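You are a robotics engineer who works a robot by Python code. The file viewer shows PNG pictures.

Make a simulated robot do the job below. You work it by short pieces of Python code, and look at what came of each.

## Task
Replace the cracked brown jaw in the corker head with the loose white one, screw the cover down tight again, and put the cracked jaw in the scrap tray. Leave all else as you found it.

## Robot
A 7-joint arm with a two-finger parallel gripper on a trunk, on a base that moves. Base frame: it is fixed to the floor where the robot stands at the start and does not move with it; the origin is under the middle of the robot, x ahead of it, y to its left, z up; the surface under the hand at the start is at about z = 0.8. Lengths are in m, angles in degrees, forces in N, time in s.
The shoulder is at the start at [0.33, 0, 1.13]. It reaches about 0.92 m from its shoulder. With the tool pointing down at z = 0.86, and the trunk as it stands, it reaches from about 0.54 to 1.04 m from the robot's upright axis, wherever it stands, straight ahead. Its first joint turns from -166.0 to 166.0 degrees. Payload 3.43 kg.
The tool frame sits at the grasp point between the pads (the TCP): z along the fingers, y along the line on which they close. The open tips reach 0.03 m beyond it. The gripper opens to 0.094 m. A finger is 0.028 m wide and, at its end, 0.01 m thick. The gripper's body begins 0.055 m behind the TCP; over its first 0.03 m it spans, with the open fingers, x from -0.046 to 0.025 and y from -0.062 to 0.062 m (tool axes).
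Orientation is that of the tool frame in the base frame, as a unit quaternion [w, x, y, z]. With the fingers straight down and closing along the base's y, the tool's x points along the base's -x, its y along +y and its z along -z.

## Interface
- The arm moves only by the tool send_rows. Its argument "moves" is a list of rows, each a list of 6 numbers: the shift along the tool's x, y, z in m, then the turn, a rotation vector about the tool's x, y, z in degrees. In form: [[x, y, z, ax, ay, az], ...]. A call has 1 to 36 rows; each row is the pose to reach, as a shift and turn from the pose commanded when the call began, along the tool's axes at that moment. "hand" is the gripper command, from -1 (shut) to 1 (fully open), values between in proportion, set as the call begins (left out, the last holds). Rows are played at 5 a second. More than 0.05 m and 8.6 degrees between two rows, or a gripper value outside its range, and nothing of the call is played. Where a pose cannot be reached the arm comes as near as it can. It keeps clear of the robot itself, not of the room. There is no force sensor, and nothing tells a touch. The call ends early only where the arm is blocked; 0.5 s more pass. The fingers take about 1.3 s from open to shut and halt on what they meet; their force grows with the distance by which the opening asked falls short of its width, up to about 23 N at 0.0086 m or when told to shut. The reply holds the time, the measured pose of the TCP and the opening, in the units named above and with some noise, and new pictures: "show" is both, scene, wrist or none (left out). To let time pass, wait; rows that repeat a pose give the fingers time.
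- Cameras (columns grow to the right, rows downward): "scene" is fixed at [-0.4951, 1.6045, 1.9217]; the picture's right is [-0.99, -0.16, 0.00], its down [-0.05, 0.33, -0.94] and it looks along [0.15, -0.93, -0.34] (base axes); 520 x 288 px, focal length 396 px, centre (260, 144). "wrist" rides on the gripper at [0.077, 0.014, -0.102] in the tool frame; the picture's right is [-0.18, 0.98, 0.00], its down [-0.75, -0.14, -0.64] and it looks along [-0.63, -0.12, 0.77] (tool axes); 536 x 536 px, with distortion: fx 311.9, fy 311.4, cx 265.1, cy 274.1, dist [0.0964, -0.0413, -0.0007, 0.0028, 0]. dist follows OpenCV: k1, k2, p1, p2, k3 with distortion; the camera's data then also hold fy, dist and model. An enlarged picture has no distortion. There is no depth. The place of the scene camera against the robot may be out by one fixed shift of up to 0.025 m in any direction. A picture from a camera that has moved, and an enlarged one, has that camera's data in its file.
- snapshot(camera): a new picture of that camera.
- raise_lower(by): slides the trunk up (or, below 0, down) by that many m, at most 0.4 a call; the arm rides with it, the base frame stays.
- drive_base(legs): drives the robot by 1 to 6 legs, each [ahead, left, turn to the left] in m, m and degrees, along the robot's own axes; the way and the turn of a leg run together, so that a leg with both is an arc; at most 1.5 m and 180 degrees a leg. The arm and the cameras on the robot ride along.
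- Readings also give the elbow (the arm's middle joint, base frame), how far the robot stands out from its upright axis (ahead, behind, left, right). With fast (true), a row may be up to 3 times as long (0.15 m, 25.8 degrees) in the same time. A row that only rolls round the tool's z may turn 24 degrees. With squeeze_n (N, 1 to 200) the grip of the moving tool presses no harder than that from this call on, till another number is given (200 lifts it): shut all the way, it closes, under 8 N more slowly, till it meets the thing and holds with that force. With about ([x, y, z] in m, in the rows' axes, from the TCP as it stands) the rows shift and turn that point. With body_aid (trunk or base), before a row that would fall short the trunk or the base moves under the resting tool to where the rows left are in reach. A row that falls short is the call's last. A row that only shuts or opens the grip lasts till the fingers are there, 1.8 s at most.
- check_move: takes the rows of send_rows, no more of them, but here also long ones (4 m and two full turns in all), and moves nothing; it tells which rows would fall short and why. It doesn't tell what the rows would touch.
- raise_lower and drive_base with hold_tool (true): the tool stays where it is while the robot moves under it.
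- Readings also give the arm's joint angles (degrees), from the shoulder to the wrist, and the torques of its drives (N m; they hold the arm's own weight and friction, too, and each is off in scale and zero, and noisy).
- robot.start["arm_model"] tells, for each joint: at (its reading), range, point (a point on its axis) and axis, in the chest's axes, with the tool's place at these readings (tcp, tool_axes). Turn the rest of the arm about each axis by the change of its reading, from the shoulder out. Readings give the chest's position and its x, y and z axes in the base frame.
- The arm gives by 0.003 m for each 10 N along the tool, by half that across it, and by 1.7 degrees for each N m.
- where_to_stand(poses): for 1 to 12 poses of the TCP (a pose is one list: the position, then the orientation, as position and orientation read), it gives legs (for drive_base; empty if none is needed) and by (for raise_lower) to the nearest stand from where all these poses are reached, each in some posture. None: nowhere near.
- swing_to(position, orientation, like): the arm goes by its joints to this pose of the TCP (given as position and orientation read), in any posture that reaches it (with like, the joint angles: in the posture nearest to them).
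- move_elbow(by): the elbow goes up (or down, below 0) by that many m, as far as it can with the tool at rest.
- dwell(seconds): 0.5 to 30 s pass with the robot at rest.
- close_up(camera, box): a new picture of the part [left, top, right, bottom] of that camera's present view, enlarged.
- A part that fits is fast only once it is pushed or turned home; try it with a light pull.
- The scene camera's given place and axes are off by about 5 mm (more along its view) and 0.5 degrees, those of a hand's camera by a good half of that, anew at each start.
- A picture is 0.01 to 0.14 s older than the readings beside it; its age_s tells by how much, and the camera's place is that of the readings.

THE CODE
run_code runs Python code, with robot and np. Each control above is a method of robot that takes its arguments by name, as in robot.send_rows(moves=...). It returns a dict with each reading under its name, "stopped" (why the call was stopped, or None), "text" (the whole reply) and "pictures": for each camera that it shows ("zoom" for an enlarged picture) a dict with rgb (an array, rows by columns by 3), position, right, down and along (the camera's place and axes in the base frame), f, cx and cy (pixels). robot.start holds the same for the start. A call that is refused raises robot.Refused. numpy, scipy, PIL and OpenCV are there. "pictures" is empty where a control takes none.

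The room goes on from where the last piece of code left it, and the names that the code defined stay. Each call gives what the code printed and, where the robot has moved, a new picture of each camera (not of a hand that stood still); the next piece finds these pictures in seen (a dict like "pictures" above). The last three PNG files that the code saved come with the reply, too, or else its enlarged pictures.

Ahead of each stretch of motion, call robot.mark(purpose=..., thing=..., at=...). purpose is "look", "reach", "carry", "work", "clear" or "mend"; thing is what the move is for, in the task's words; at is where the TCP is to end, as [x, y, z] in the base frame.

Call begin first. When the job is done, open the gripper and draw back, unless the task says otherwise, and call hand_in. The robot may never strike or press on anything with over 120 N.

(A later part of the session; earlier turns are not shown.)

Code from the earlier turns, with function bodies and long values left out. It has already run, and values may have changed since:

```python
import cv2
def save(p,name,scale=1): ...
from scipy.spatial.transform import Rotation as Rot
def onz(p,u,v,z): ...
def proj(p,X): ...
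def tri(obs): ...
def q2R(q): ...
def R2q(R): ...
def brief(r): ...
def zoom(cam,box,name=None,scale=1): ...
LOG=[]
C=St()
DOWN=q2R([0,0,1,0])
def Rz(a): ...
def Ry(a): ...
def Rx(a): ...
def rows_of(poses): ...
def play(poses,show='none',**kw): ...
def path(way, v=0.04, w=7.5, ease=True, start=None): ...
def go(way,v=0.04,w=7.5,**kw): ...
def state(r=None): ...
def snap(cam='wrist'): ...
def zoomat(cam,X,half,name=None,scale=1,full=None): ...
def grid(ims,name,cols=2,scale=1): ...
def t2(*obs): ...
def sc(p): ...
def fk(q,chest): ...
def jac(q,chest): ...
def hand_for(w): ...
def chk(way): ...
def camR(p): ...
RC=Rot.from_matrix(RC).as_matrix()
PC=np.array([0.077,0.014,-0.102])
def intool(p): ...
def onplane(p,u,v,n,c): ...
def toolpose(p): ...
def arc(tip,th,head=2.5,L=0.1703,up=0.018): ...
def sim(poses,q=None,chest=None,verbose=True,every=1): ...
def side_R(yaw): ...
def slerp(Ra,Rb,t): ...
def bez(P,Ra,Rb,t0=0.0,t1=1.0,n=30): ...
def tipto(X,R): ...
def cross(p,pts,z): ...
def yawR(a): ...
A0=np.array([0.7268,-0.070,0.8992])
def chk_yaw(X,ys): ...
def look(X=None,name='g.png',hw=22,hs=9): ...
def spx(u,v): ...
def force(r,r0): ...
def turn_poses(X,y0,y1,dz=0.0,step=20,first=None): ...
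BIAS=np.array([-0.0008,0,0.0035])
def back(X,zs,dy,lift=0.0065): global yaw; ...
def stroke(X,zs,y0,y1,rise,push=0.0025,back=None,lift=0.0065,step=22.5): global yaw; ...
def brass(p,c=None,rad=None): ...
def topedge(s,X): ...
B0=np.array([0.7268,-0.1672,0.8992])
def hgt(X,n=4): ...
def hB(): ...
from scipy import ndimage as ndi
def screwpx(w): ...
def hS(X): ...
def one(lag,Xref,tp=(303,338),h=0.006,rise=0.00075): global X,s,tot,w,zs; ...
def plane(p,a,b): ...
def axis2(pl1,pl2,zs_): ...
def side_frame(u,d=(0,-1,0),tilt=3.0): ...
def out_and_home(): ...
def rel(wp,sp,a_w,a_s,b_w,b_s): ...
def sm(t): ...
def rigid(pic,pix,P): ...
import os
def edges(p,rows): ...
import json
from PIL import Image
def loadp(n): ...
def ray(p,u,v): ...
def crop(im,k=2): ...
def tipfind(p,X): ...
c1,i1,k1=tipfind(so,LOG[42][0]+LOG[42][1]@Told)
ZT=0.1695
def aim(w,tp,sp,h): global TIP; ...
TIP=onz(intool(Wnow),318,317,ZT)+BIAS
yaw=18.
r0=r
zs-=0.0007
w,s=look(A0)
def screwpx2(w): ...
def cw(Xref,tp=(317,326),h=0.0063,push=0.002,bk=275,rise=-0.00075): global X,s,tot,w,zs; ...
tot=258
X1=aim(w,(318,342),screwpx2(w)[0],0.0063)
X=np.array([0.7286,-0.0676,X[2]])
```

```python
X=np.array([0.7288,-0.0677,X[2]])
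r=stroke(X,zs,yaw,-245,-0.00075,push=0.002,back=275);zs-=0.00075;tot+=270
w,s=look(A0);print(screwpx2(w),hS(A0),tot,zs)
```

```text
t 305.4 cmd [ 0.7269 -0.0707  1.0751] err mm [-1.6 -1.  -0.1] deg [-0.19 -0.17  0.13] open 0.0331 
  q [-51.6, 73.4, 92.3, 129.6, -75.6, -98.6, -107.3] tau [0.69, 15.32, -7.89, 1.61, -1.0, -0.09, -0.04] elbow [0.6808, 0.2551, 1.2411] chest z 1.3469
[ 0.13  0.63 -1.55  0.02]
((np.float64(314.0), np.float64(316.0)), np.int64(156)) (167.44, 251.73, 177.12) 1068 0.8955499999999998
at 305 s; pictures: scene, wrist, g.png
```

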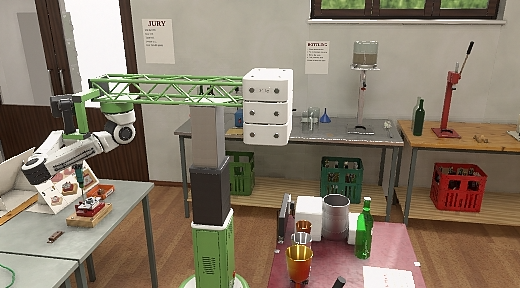

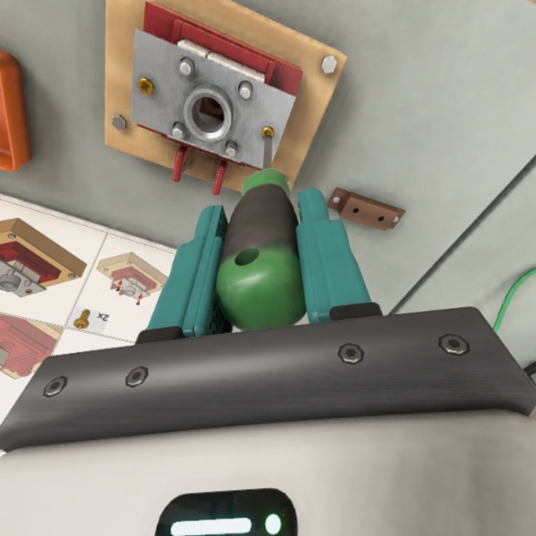

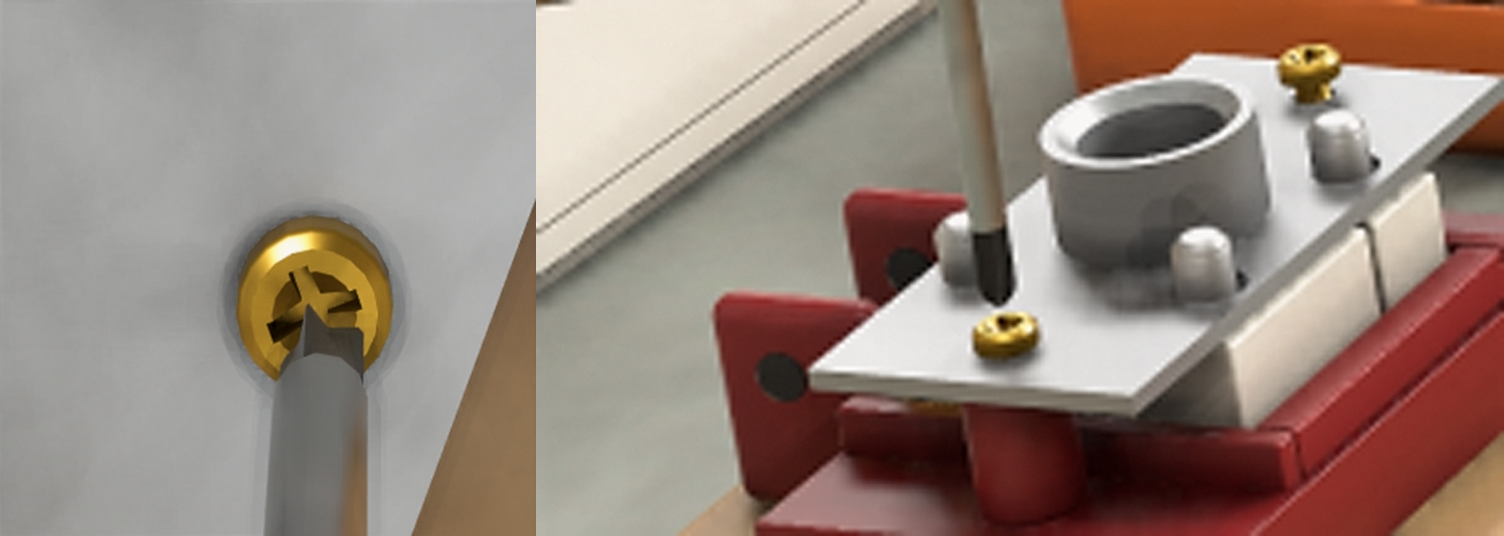

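```python
X1=aim(w,(319,351),(314,314),0.0060)
X=np.array([0.7285,-0.0677,X[2]])
r=stroke(X,zs,yaw,-245,-0.00075,push=0.0022,back=275);zs-=0.00075;tot+=270
w,s=look(A0);print(screwpx2(w),hS(A0),tot,zs)
```

```text
TIP [-0.0037  0.0016  0.173 ] offset tool mm [ 0.69 -0.18] axis [ 0.7288 -0.0679  0.9021]
t 312.2 cmd [ 0.7261 -0.071   1.0743] err mm [-0.9  0.8 -1.2] deg [-0.14  0.08 -0.09] open 0.0331 
  q [-51.4, 75.4, 93.9, 129.3, -76.3, -96.2, -107.6] tau [0.04, 15.44, -8.35, 1.66, -0.93, -0.27, 0.03] elbow [0.6837, 0.2566, 1.2542] chest z 1.3473
[-0.17  0.08 -2.73  0.08]
((np.float64(310.5), np.float64(319.0)), np.int64(155)) (169.55, 252.14, 178.8) 1338 0.8947999999999998
at 312 s; pictures: scene, wrist, g.png
```

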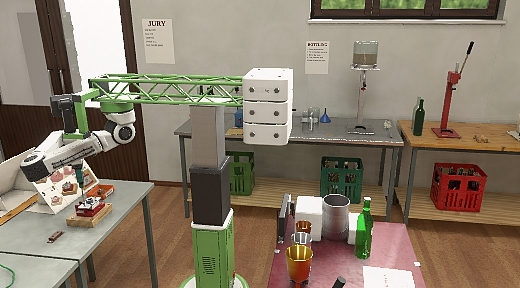

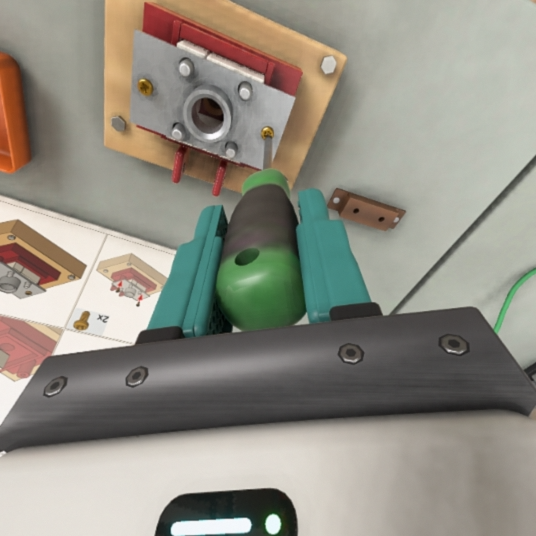

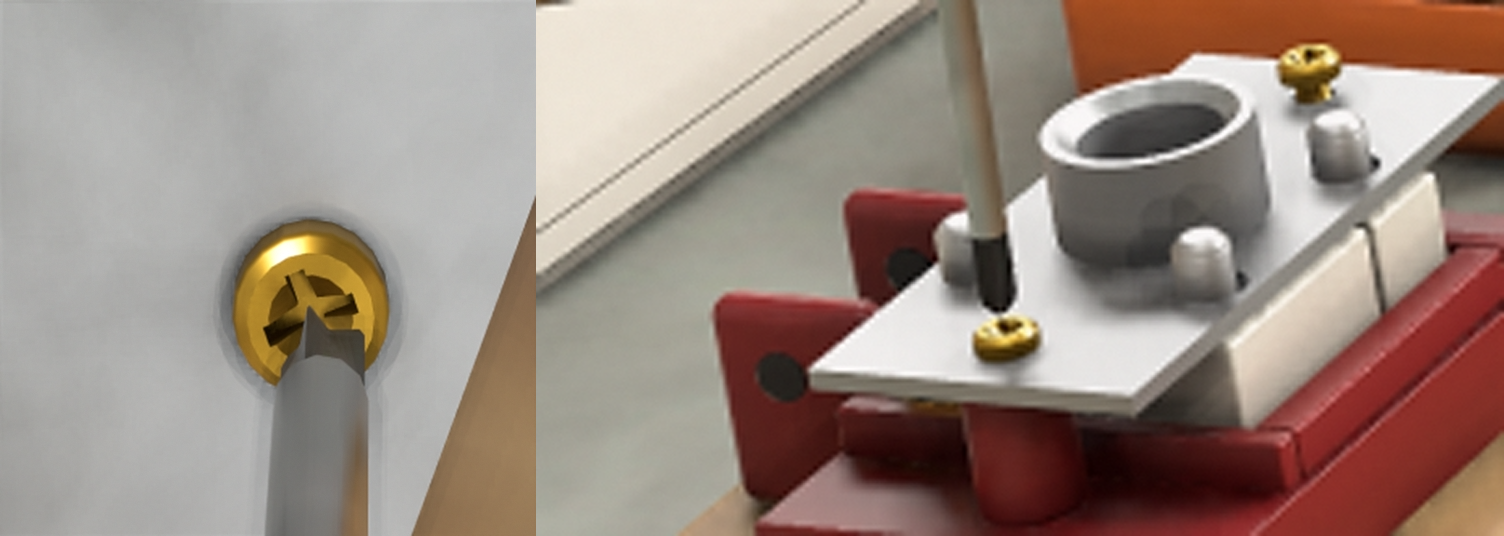

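```python
X1=aim(w,(320,353),(310.5,318),0.0058)
X=np.array([0.7285,-0.0679,X[2]])
r=stroke(X,zs,yaw,-80,-0.0003,push=0.0035);zs-=0.0003
def more(dy,push=0.0035,step=12):
    global yaw,w,s
    r=play(turn_poses([X[0],X[1],zs-push],yaw,yaw+dy,step=step));yaw+=dy;state();print(force(r,r0),'yaw',yaw);return r
def look2(Xref):
    global w,s
    w,s=look(Xref)
    h=zoom('wrist',[200,215,320,335])
    a=np.array(Image.open('g.png').convert('RGB'));a=np.hstack([a[:,:536],h['rgb'],a[:,536+250:536+700]]);save(a,'g.png');return h
h=look2(A0)
```

```text
TIP [-0.0038  0.0017  0.173 ] offset tool mm [ 0.67 -0.5 ] axis [ 0.7283 -0.0684  0.9013]
t 314.3 cmd [ 0.7262 -0.0644  1.064 ] err mm [-0.6  0.2  4. ] deg [-0.4  -0.12  0.39] open 0.0331 
  q [-51.1, 84.2, 100.5, 129.3, -78.8, -85.2, 0.5] tau [-0.22, 14.1, -4.21, 0.73, -0.58, -0.59, 0.02] elbow [0.6878, 0.2615, 1.3046] chest z 1.3477
[ 1.03 -0.5   9.5   0.06]
at 314 s; pictures: scene, wrist, g.png
```

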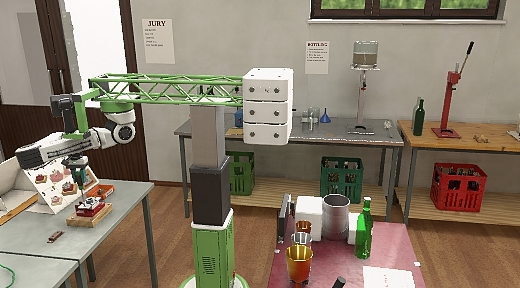

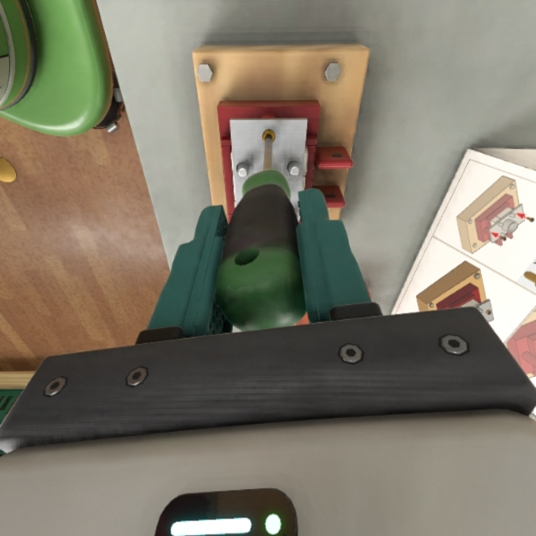

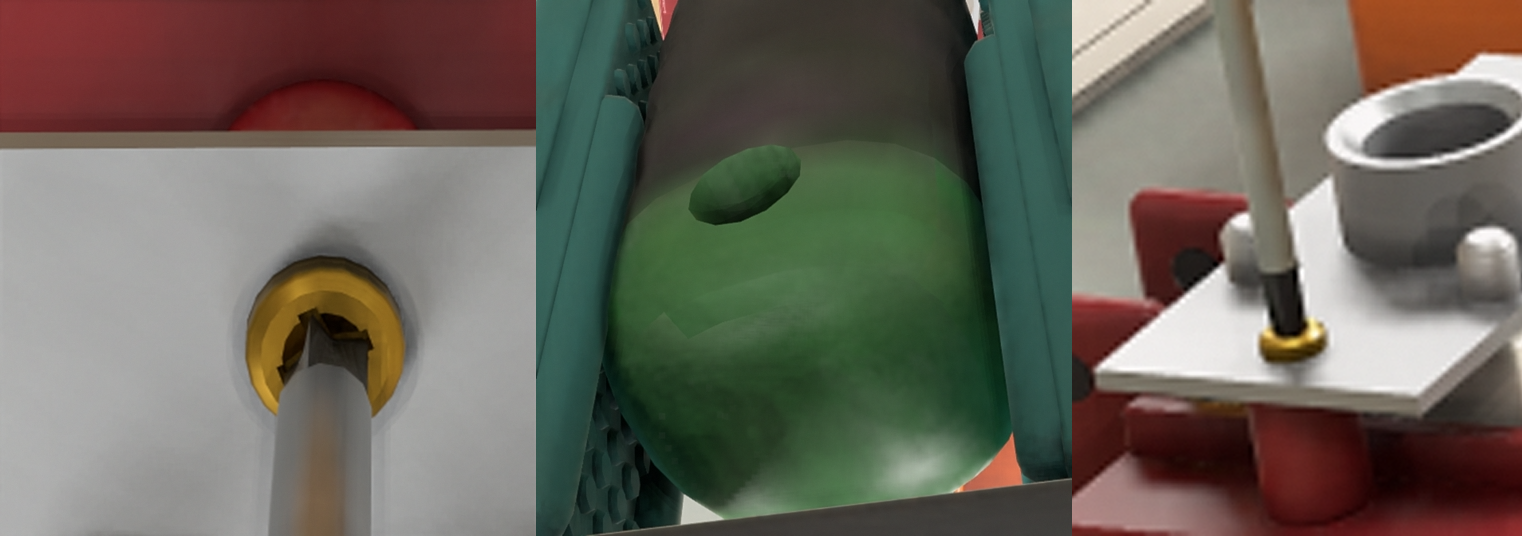

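```python
for k in range(3):
    r=more(-40,step=14);zs-=0.0001
    if force(r,r0)[3]>0.22 or r['joint torques'][6]>0.2: break
h=look2(A0)
```

```text
t 315.5 cmd [ 0.729  -0.0637  1.064 ] err mm [-1.5  0.1  2.6] deg [-0.2  -0.11  0.83] open 0.0331 
  q [-51.0, 84.3, 100.4, 128.8, -78.9, -85.3, 40.4] tau [1.06, 14.71, -5.51, 0.21, -0.49, -0.57, 0.5] elbow [0.6917, 0.2637, 1.3026] chest z 1.3474
[ 0.27 -0.58  5.99  0.53] yaw -120
at 315 s; pictures: scene, wrist, g.png
```

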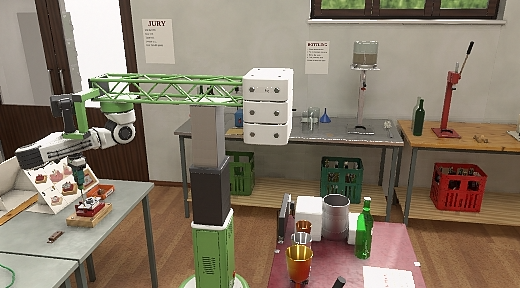

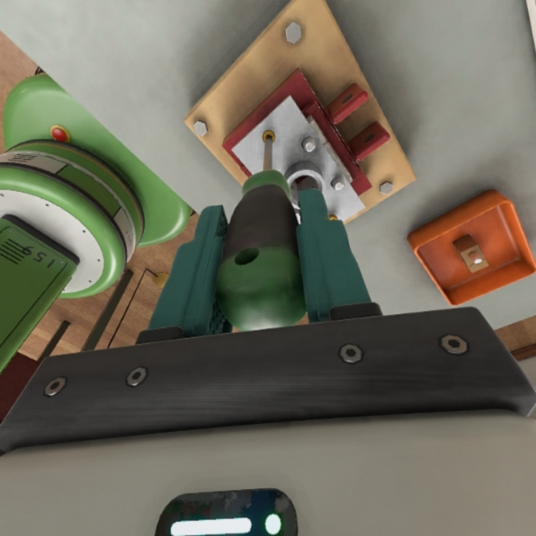

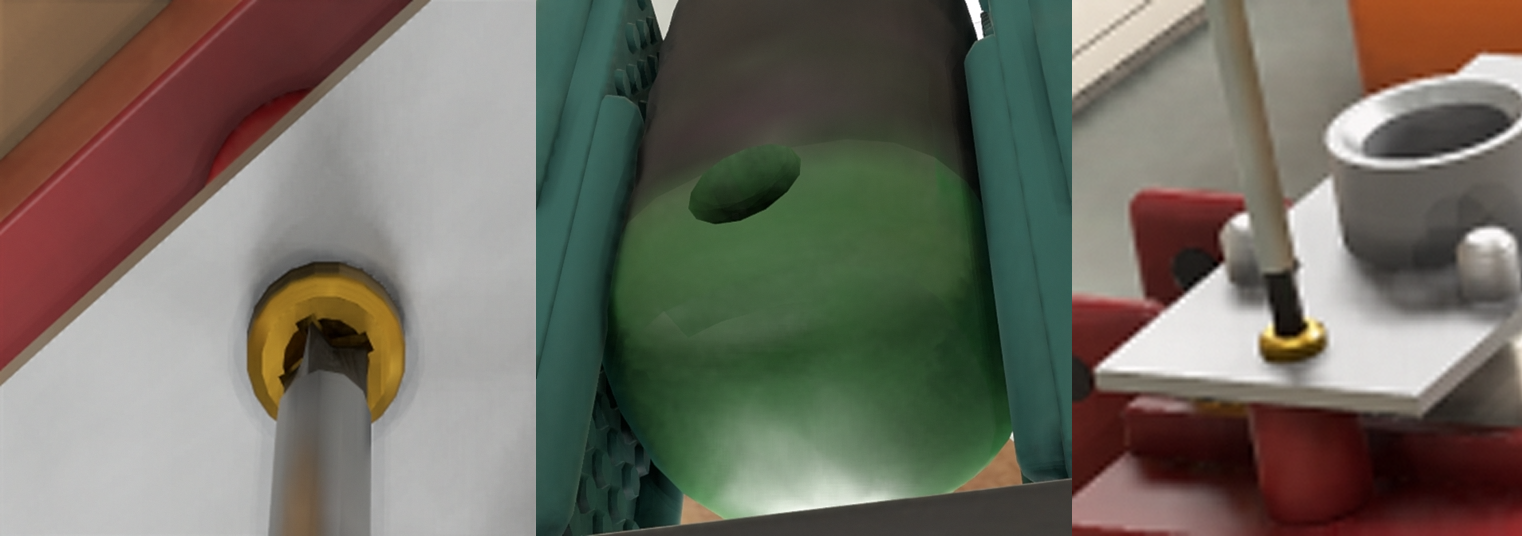

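```python
print([(i,LOG[i][2]['joint torques'][6]) for i in range(22,42)])
def crossaz(w,pts,z=0.8995):
    P=np.array([onz(w,u,v,z) for u,v in pts]);d=P[1]-P[0];return np.degrees(np.arctan2(d[1],d[0]))%90
print(crossaz(w,[(281,366),(370,341)]))
r=more(-10,push=0.004,step=5)
h=look2(A0)
```

```text
[(22, -0.08), (23, -0.11), (24, -0.03), (25, 0.09), (26, 0.05), (27, 0.0), (28, -0.08), (29, -0.03), (30, -0.04), (31, 0.02), (32, -0.06), (33, -0.02), (34, -0.02), (35, -0.1), (36, -0.04), (37, 0.03), (38, -0.04), (39, -0.05), (40, 0.02), (41, 0.02)]
65.34674145013958
t 316.2 cmd [ 0.7297 -0.0639  1.0634] err mm [-1.5 -0.3  3.7] deg [-0.52 -0.24  1.18] open 0.0331 
  q [-51.1, 84.9, 100.8, 128.7, -79.2, -84.4, 50.2] tau [1.17, 14.66, -4.51, 0.69, -0.27, -0.36, 0.51] elbow [0.6915, 0.2652, 1.3106] chest z 1.3475
[ 0.17 -0.04  9.02  0.55] yaw -130
at 316 s; pictures: scene, wrist, g.png
```

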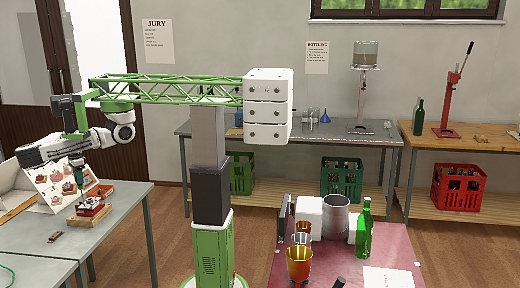

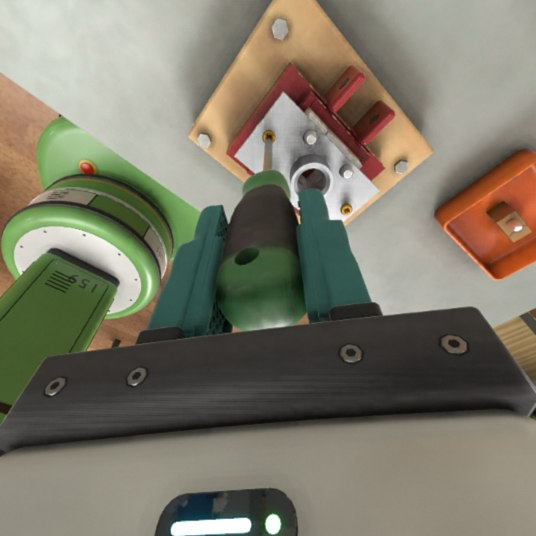

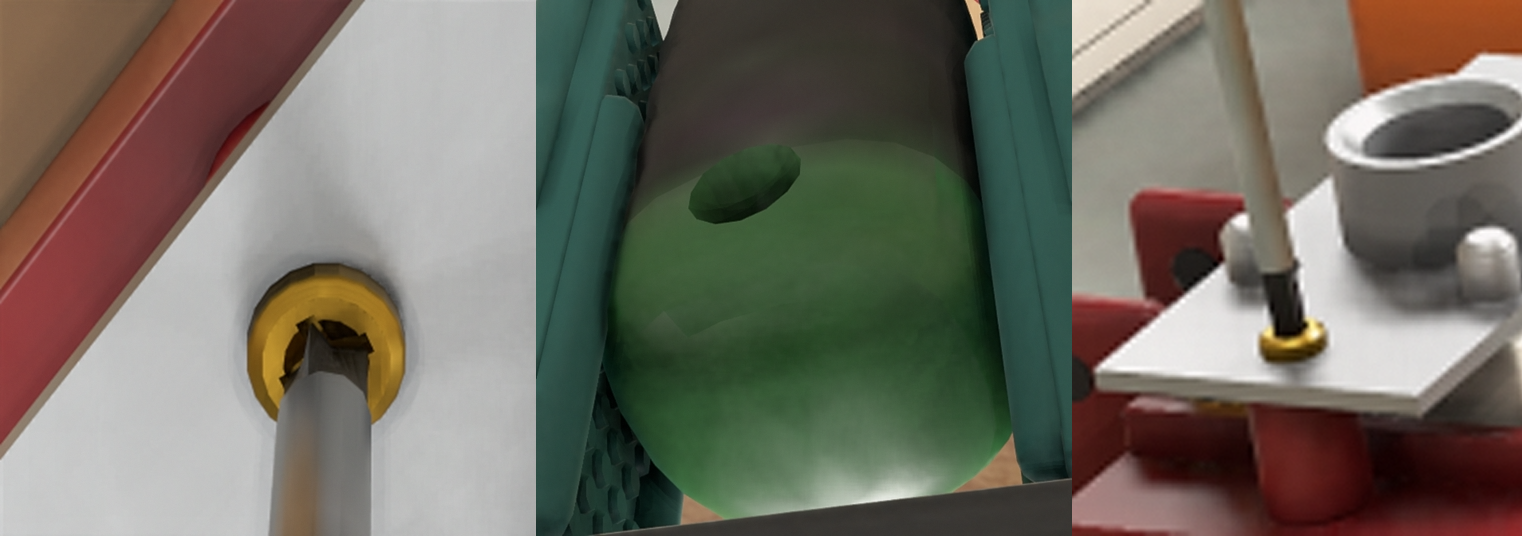

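```python
r=more(-12,push=0.004,step=6)
h=look2(A0)
```

```text
t 316.9 cmd [ 0.7305 -0.0642  1.0634] err mm [0.3 1.1 3.7] deg [-0.33 -0.11  1.52] open 0.0331 
  q [-51.0, 85.1, 100.3, 128.5, -79.7, -84.8, 62.1] tau [1.56, 13.91, -4.12, 1.88, -0.79, -0.54, 0.49] elbow [0.6919, 0.2622, 1.3091] chest z 1.3441
[ 1.76 -0.14  9.11  0.55] yaw -142
at 317 s; pictures: scene, wrist, g.png
```

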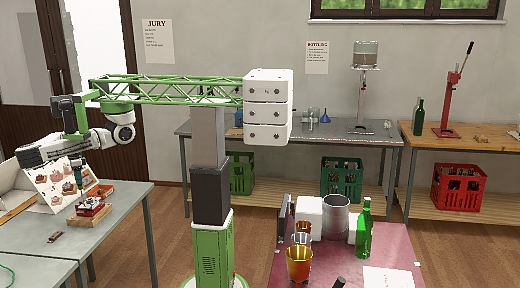

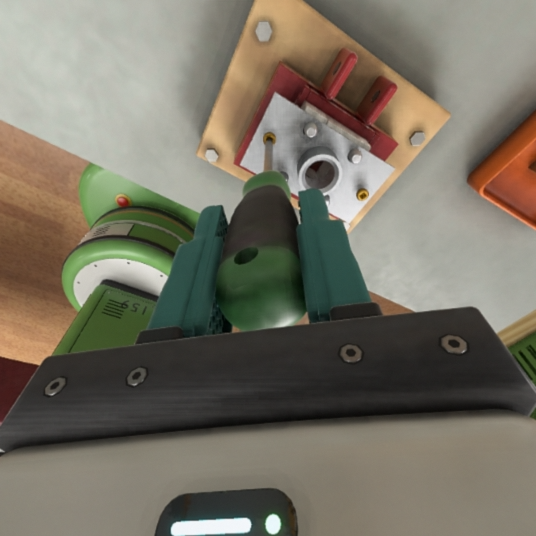

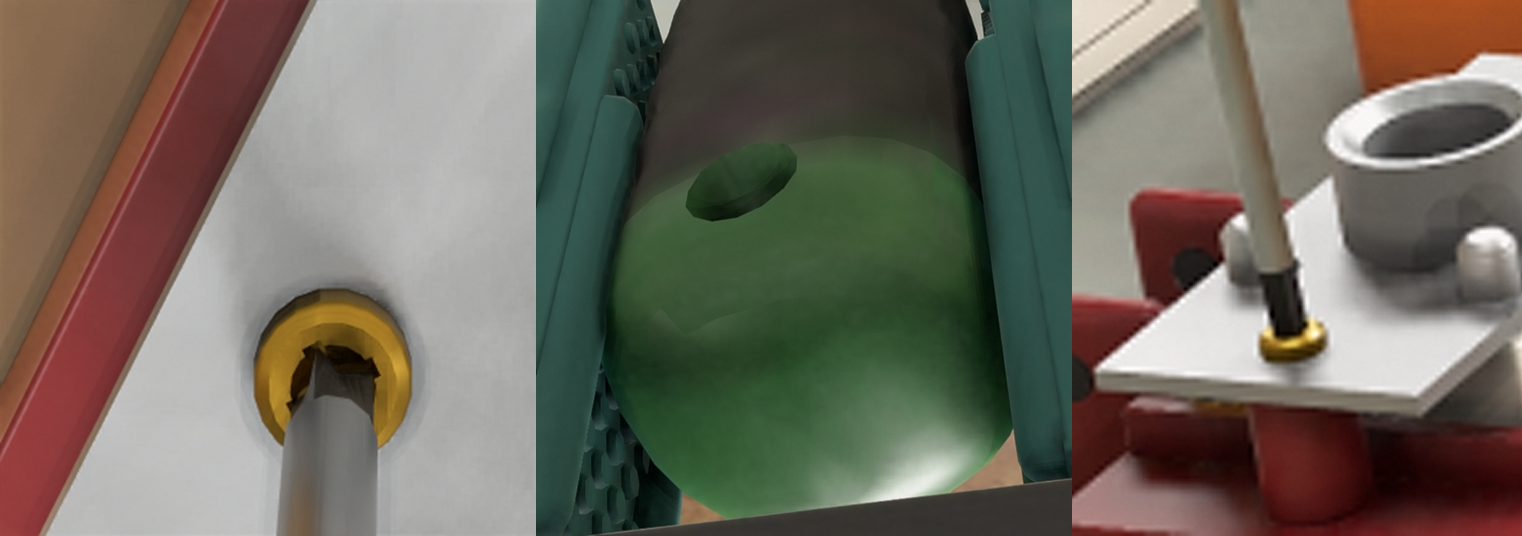

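```python
def yaw_of(R): 
    v=R@DOWN.T;return np.degrees(np.arctan2(v[1,0],v[0,0]))
for i in range(22,42): print(i,round(yaw_of(LOG[i][1]),1),LOG[i][2]['joint angles'][6],LOG[i][2]['joint torques'][6],np.round(np.degrees(Rot.from_matrix(q2R(LOG[i][2]['orientation'])@LOG[i][1].T).as_rotvec())[2],2))
zz=[]
for f in sorted(os.listdir('pics')):
    if f.endswith('zoom.json'):
        d=json.load(open('pics/'+f))
        if abs(d['f']-w['f'])<1 and d['position'][2]>1.1 : zz.append(f[:-5])
print(zz[-4:])
for n,(p_,R_,r_) in zip(zz[-4:],LOG[-4:]):
    P=loadp(n);im=P['rgb'].astype(float)
    red=(im[...,0]>1.6*im[...,1])&(im[...,0]>40)
    grey=(np.abs(im[...,0]-im[...,2])<14)&(im.sum(2)>420)
    lab,k=ndi.label(grey);g=lab==(np.argmax(np.bincount(lab.ravel())[1:])+1)
    e=g&~ndi.binary_erosion(g,border_value=1)&(ndi.distance_transform_edt(~red)<24)
    ys,xs=np.where(e)
    Q=dict(P);Q['right'],Q['down'],Q['along']=(R_@RC).T;Q['position']=p_+R_@PC
    W=np.array([onz(Q,u,v,0.8965) for u,v in zip(xs,ys)])[:,:2]
    for it in range(4):
        c=W.mean(0);vt=np.linalg.svd(W-c,full_matrices=False)[2];res=(W-c)@vt[1];W=W[np.abs(res)<2*res.std()+1e-6]
    print(n,round(yaw_of(R_),1),len(W),np.degrees(np.arctan(vt[0][1]/vt[0][0])),res.std())
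ims=[cv2.resize(loadp(n)['rgb'][250:460,230:430],None,fx=2,fy=2,interpolation=cv2.INTER_CUBIC) for n in zz[-4:]]
save(np.hstack(ims),'a.png')
```

```text
22 -170.7 91.4 -0.08 0.1
23 -170.7 91.7 -0.11 0.22
24 -120.7 43.3 -0.03 0.19
25 70.0 -146.7 0.09 0.37
26 160.0 119.6 0.05 0.3
27 70.0 -146.5 0.0 0.37
28 160.0 120.3 -0.08 0.19
29 156.0 124.4 -0.03 -0.01
30 152.0 128.3 -0.04 0.23
31 148.0 132.4 0.02 0.2
32 144.0 136.4 -0.06 0.25
33 -170.5 79.7 -0.02 0.14
34 66.0 -153.8 -0.02 0.01
35 156.0 111.8 -0.1 -0.01
36 152.0 115.3 -0.04 0.34
37 148.0 119.7 0.03 0.06
38 141.0 126.5 -0.04 -0.01
39 137.0 130.2 -0.05 0.18
40 132.0 135.5 0.02 0.35
41 138.0 129.5 0.02 0.06
['539_zoom', '544_zoom', '549_zoom', '554_zoom']
539_zoom -80.0 536 -0.27313138464551345 2.7055188691672172e-05
544_zoom -120.0 411 -0.7853467751528013 1.4550251338617516e-05
549_zoom -130.0 442 -1.167389490940043 1.5594920608616907e-05
554_zoom -142.0 524 -1.368148694078173 1.8285965803073528e-05
at 317 s; pictures: a.png
```

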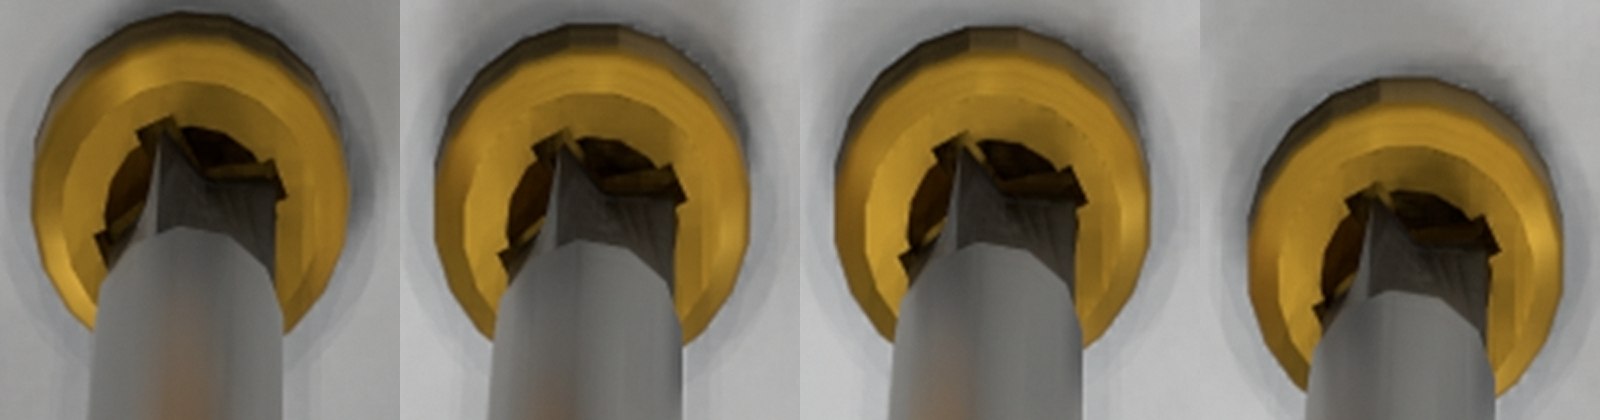

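```python
X=X+[-0.001,-0.0008,0]
r=more(-12,push=0.004,step=6)
h=look2(A0)
def yawerr(P,p_,R_):
    im=P['rgb'].astype(float)
    red=(im[...,0]>1.6*im[...,1])&(im[...,0]>40)
    grey=(np.abs(im[...,0]-im[...,2])<14)&(im.sum(2)>420)
    lab,k=ndi.label(grey);g=lab==(np.argmax(np.bincount(lab.ravel())[1:])+1)
    e=g&~ndi.binary_erosion(g,border_value=1)&(ndi.distance_transform_edt(~red)<24)
    ys,xs=np.where(e)
    Q=dict(P);Q['right'],Q['down'],Q['along']=(R_@RC).T;Q['position']=p_+R_@PC
    W=np.array([onz(Q,u,v,0.8965) for u,v in zip(xs,ys)])[:,:2]
    for it in range(4):
        c=W.mean(0);vt=np.linalg.svd(W-c,full_matrices=False)[2];res=(W-c)@vt[1];W=W[np.abs(res)<2*res.std()+1e-6]
    return len(W),np.degrees(np.arctan(vt[0][1]/vt[0][0]))
print(yawerr(w,C.p,C.R))
save(np.hstack(ims[1:]+[cv2.resize(w['rgb'][250:460,230:430],None,fx=2,fy=2,interpolation=cv2.INTER_CUBIC)]),'a.png')
```

```text
t 317.7 cmd [ 0.7302 -0.0655  1.0634] err mm [-0.   1.4  3.7] deg [-0.28 -0.3   1.43] open 0.0341 
  q [-50.7, 84.5, 100.2, 128.6, -79.0, -85.2, 73.7] tau [1.57, 15.08, -5.88, 1.05, -0.86, -0.49, 0.52] elbow [0.6939, 0.2588, 1.3034] chest z 1.3467
[ 0.84 -0.31  3.51  0.57] yaw -154
(502, np.float64(-1.4701046585595459))
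at 318 s; pictures: scene, wrist, g.png, a.png
```

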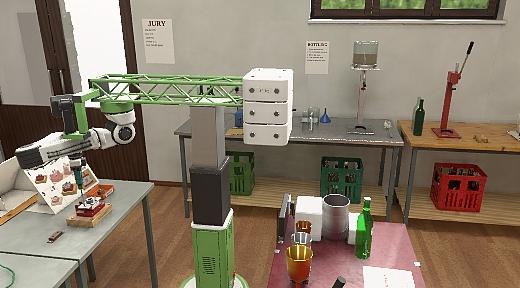

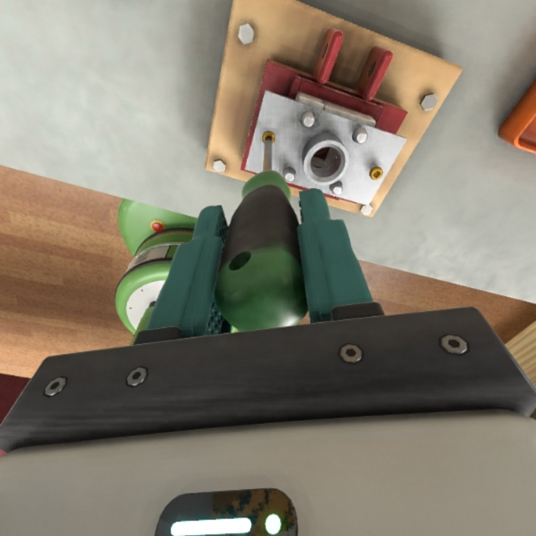

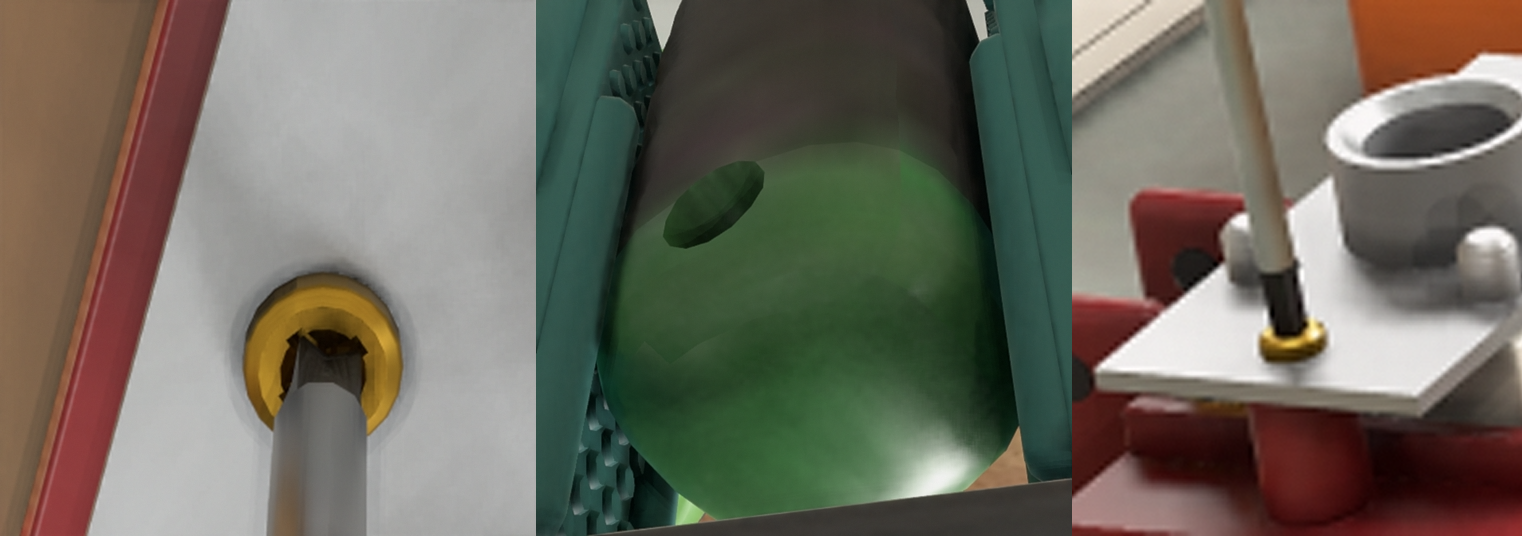

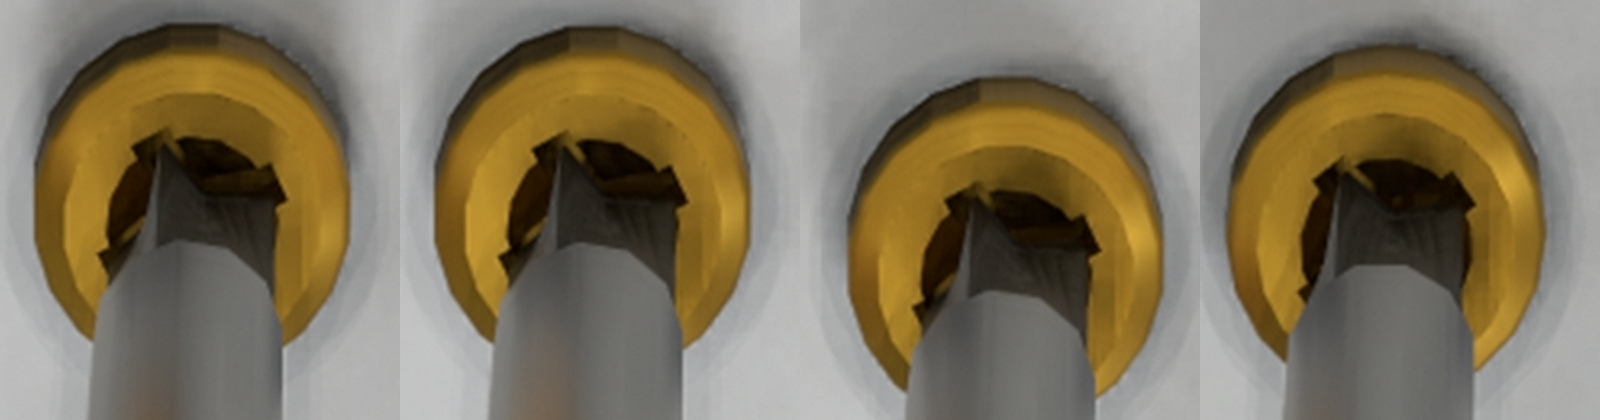

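```python
Told=TIP.copy();tnow=C.p+C.R@TIP
TIP=onz(intool(w),320,378,ZT)+BIAS;print(TIP)
t0=C.p+C.R@TIP
XB=np.array([0.7268,-0.1662,0.8985])
ps=[(C.p+[0,0,0.004],Rz(1.2)@C.R),(C.p+[0,0,0.011],Rz(1.2)@C.R)]
ps[0]=tipto(t0+[0,0,0.004],yawR(yaw+1.2));ps[1]=tipto(t0+[0,0,0.011],yawR(yaw+1.2))
a=t0+[0,0,0.011];b=XB+[0,0,0.008];n=22
for k in range(1,n+1):
    s_=k/n
    T_=(1-s_)**3*a+3*s_*(1-s_)**2*np.array([a[0],a[1],0.945])+3*s_**2*(1-s_)*np.array([b[0],b[1],0.945])+s_**3*b
    ps.append(tipto(T_,yawR(yaw+1.2+(13-yaw-1.2)*s_)))
print(np.round([p+R@TIP for p,R in ps],4))
robot.mark(purpose='carry',thing='screwdriver',at=[float(x) for x in ps[-1][0]])
r=play(ps);yaw=13.;state();r0=r
h=look2(B0);w,s=look(B0);print(hS(A0),hS(B0),screwpx2(w))
```

```text
[-0.0054  0.0014  0.173 ]
[[ 0.7259 -0.0691  0.8944]
 [ 0.7259 -0.0691  0.9014]
 [ 0.7259 -0.0697  0.9071]
 [ 0.726  -0.0714  0.9122]
 [ 0.726  -0.0741  0.9168]
 [ 0.726  -0.0776  0.9209]
 [ 0.7261 -0.0819  0.9244]
 [ 0.7261 -0.0869  0.9274]
 [ 0.7261 -0.0924  0.9299]
 [ 0.7262 -0.0983  0.9319]
 [ 0.7263 -0.1046  0.9334]
 [ 0.7263 -0.1111  0.9343]
 [ 0.7264 -0.1177  0.9347]
 [ 0.7264 -0.1243  0.9347]
 [ 0.7265 -0.1308  0.9341]
 [ 0.7265 -0.137   0.933 ]
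 [ 0.7266 -0.143   0.9314]
 [ 0.7266 -0.1485  0.9293]
 [ 0.7267 -0.1534  0.9267]
 [ 0.7267 -0.1577  0.9237]
 [ 0.7268 -0.1613  0.9201]
 [ 0.7268 -0.1639  0.916 ]
 [ 0.7268 -0.1656  0.9115]
 [ 0.7268 -0.1662  0.9065]]
t 322.9 cmd [ 0.7218 -0.1688  1.0795] err mm [-0.3  0.1  0.7] deg [-0.25  0.2   0.1 ] open 0.0339 
  q [-31.9, 76.2, 91.3, 123.6, -77.9, -96.3, -104.3] tau [0.22, 15.4, -8.42, 2.16, -0.92, -0.28, 0.0] elbow [0.7557, 0.1576, 1.2561] chest z 1.3453
(170.06, 252.3, 179.63) (152.73, 256.13, 163.53) ((np.float64(331.0), np.float64(387.0)), np.int64(152))
at 323 s; pictures: scene, wrist, g.png
```

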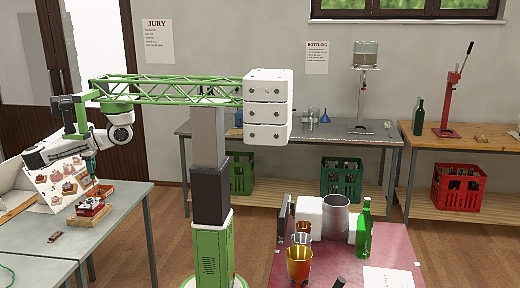

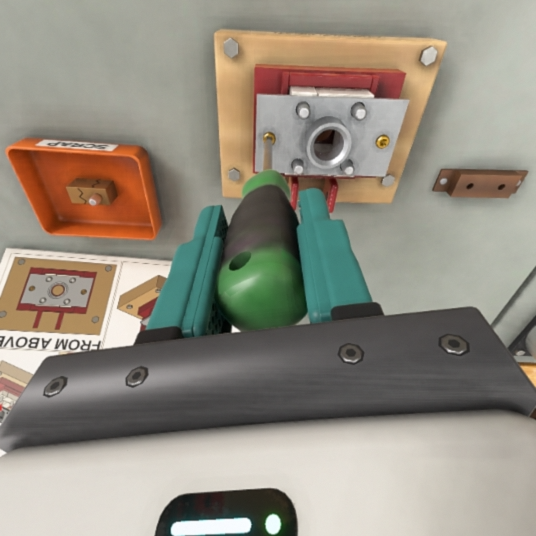

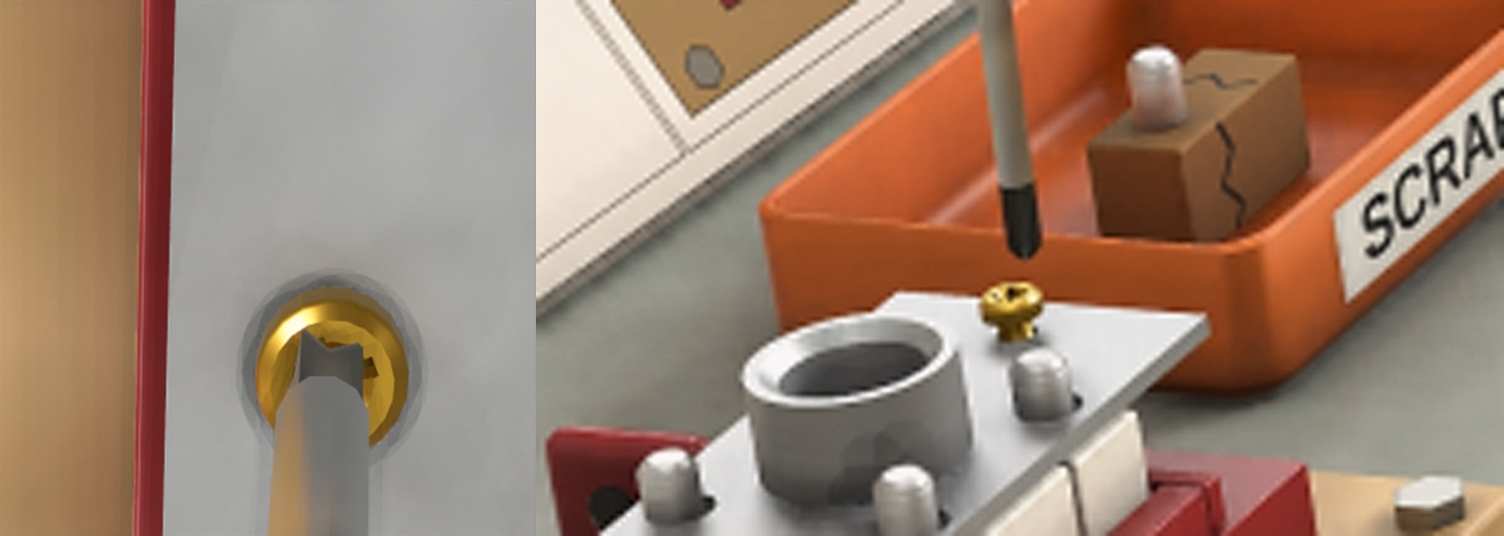

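```python
T1=onz(intool(w),320,372,0.168)+BIAS
c2,i2,k2=tipfind(s,C.p+C.R@T1)
cv2.drawMarker(i2,(int(k2[0]+4),int(k2[1]+4)),(255,0,0),cv2.MARKER_CROSS,30)
save(np.hstack([i1,i2,cv2.resize(w['rgb'][280:467,240:427],(560,560),interpolation=cv2.INTER_CUBIC)]),'a.png');print(T1)
```

```text
[-0.0046  0.0015  0.1715]
at 323 s; pictures: a.png
```

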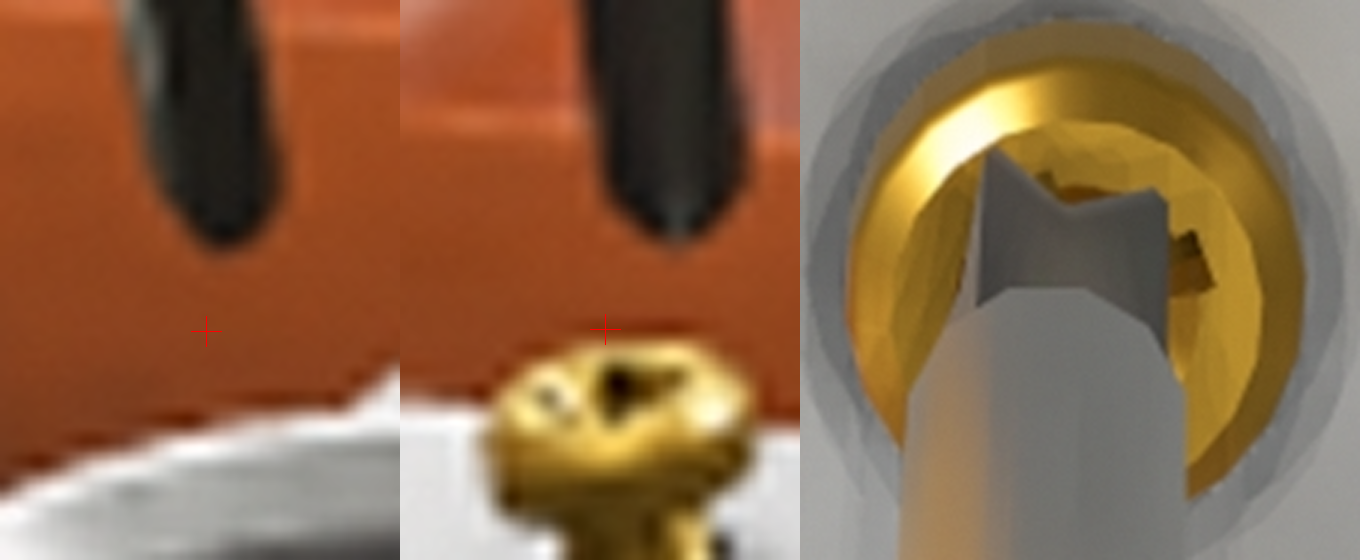

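```python
ZT=0.168
X1=aim(w,(320,372),(332,386),0.009);print((X1-(C.p+C.R@TIP))*1000)
X=np.array([X1[0],X1[1],0]);zs=0.8987;yaw=7.5
robot.mark(purpose='work',thing='cover screw',at=[float(x) for x in tipto([X[0],X[1],zs],yawR(yaw))[0]])
r=play([tipto([X[0],X[1],zs+0.0065],yawR(yaw)),tipto([X[0],X[1],zs+0.0045],yawR(yaw))]);state();r0=r
w,s=look(B0);print(screwpx2(w))
```

```text
TIP [-0.0046  0.0015  0.1715] offset tool mm [-3.77  0.24] axis [ 0.7296 -0.1652  0.908 ]
[3.618 1.084 0.   ]
t 323.5 cmd [ 0.7252 -0.1673  1.0747] err mm [-0.2  0.2  0.5] deg [-0.13  0.22 -0.05] open 0.0339 
  q [-32.5, 76.2, 92.2, 123.0, -77.5, -95.5, -97.7] tau [0.98, 15.29, -7.88, 1.26, -0.9, -0.2, -0.07] elbow [0.7534, 0.1653, 1.2552] chest z 1.3453
((np.float64(304.5), np.float64(353.0)), np.int64(155))
at 324 s; pictures: scene, wrist, g.png
```

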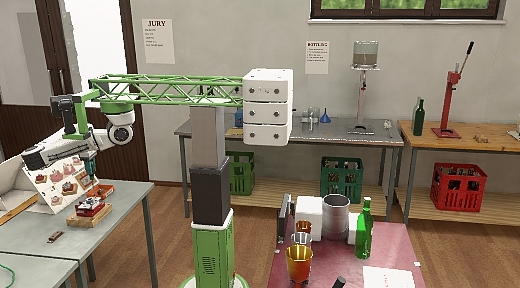

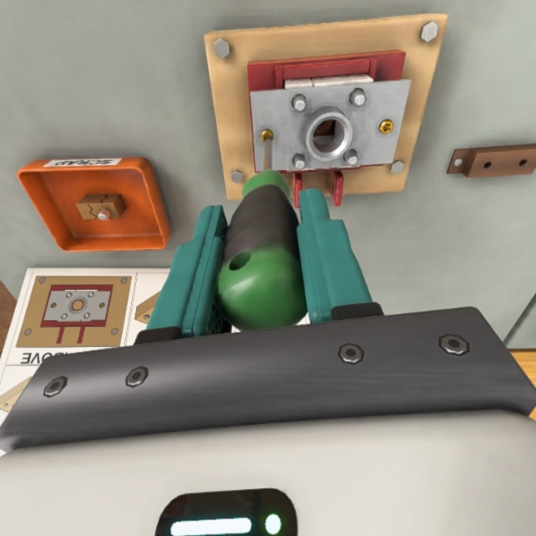

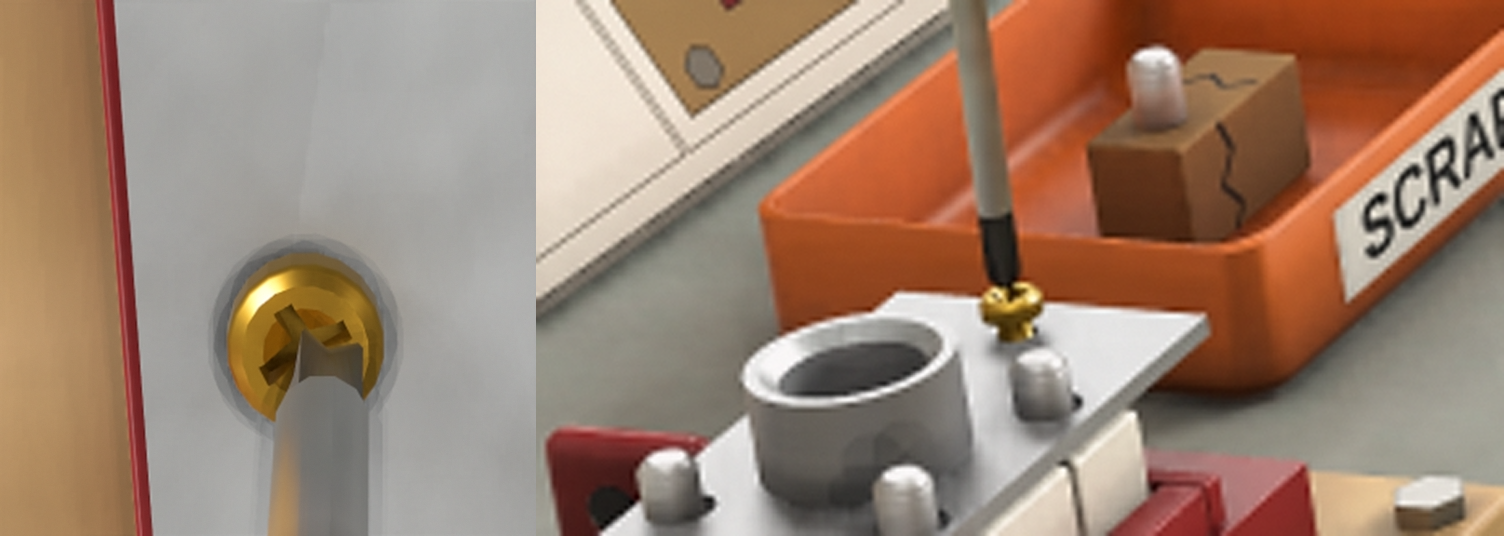

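```python
BIAS=np.array([0.001,0,0.0035])
TIP=onz(intool(w),320,372,ZT)+BIAS
X=C.p+C.R@(TIP+[0.0002,-0.0013,0]);print(TIP,X)
def stroke2(X,zs,y0,y1,rise,push=0.002,bk=None,lift=0.0065,step=22.5,first=0.003):
    global yaw
    X=np.array([X[0],X[1],zs]);R=yawR(y0)
    ps=[tipto(X+[0,0,first],R),tipto(X+[0,0,0.0005],R),tipto(X-[0,0,push],R)]
    ps+=turn_poses(X-[0,0,push],y0,y1,dz=rise,step=step);yaw=y1
    if bk is not None:
        up=X+[0,0,rise+lift];R=yawR(yaw)
        ps+=[tipto(up-[0,0,0.0045],R),tipto(up,R)]+turn_poses(up,yaw,yaw+bk,step=22.5);yaw+=bk
    r=play(ps);state();print(force(r,r0));return r
r=stroke2(X,zs,7.5,-245,-0.0007,bk=275);zs-=0.0007;tot=247
w,s=look(B0);print(screwpx2(w),hS(B0),tot,zs)
```

```text
[-0.0028  0.0015  0.1715] [ 0.7278 -0.1667  0.9032]
t 329.9 cmd [ 0.7261 -0.1694  1.076 ] err mm [-0.6  1.   0.6] deg [-0.14  0.08 -0.09] open 0.0339 
  q [-32.0, 77.5, 93.0, 122.8, -77.9, -94.2, -120.7] tau [0.36, 16.76, -8.48, 1.42, -0.77, -0.21, 0.0] elbow [0.7571, 0.159, 1.2637] chest z 1.348
[-0.91 -0.14 -2.98  0.06]
((np.float64(305.0), np.float64(331.0)), np.int64(154)) (154.85, 256.22, 164.36) 247 0.898
at 330 s; pictures: scene, wrist, g.png
```

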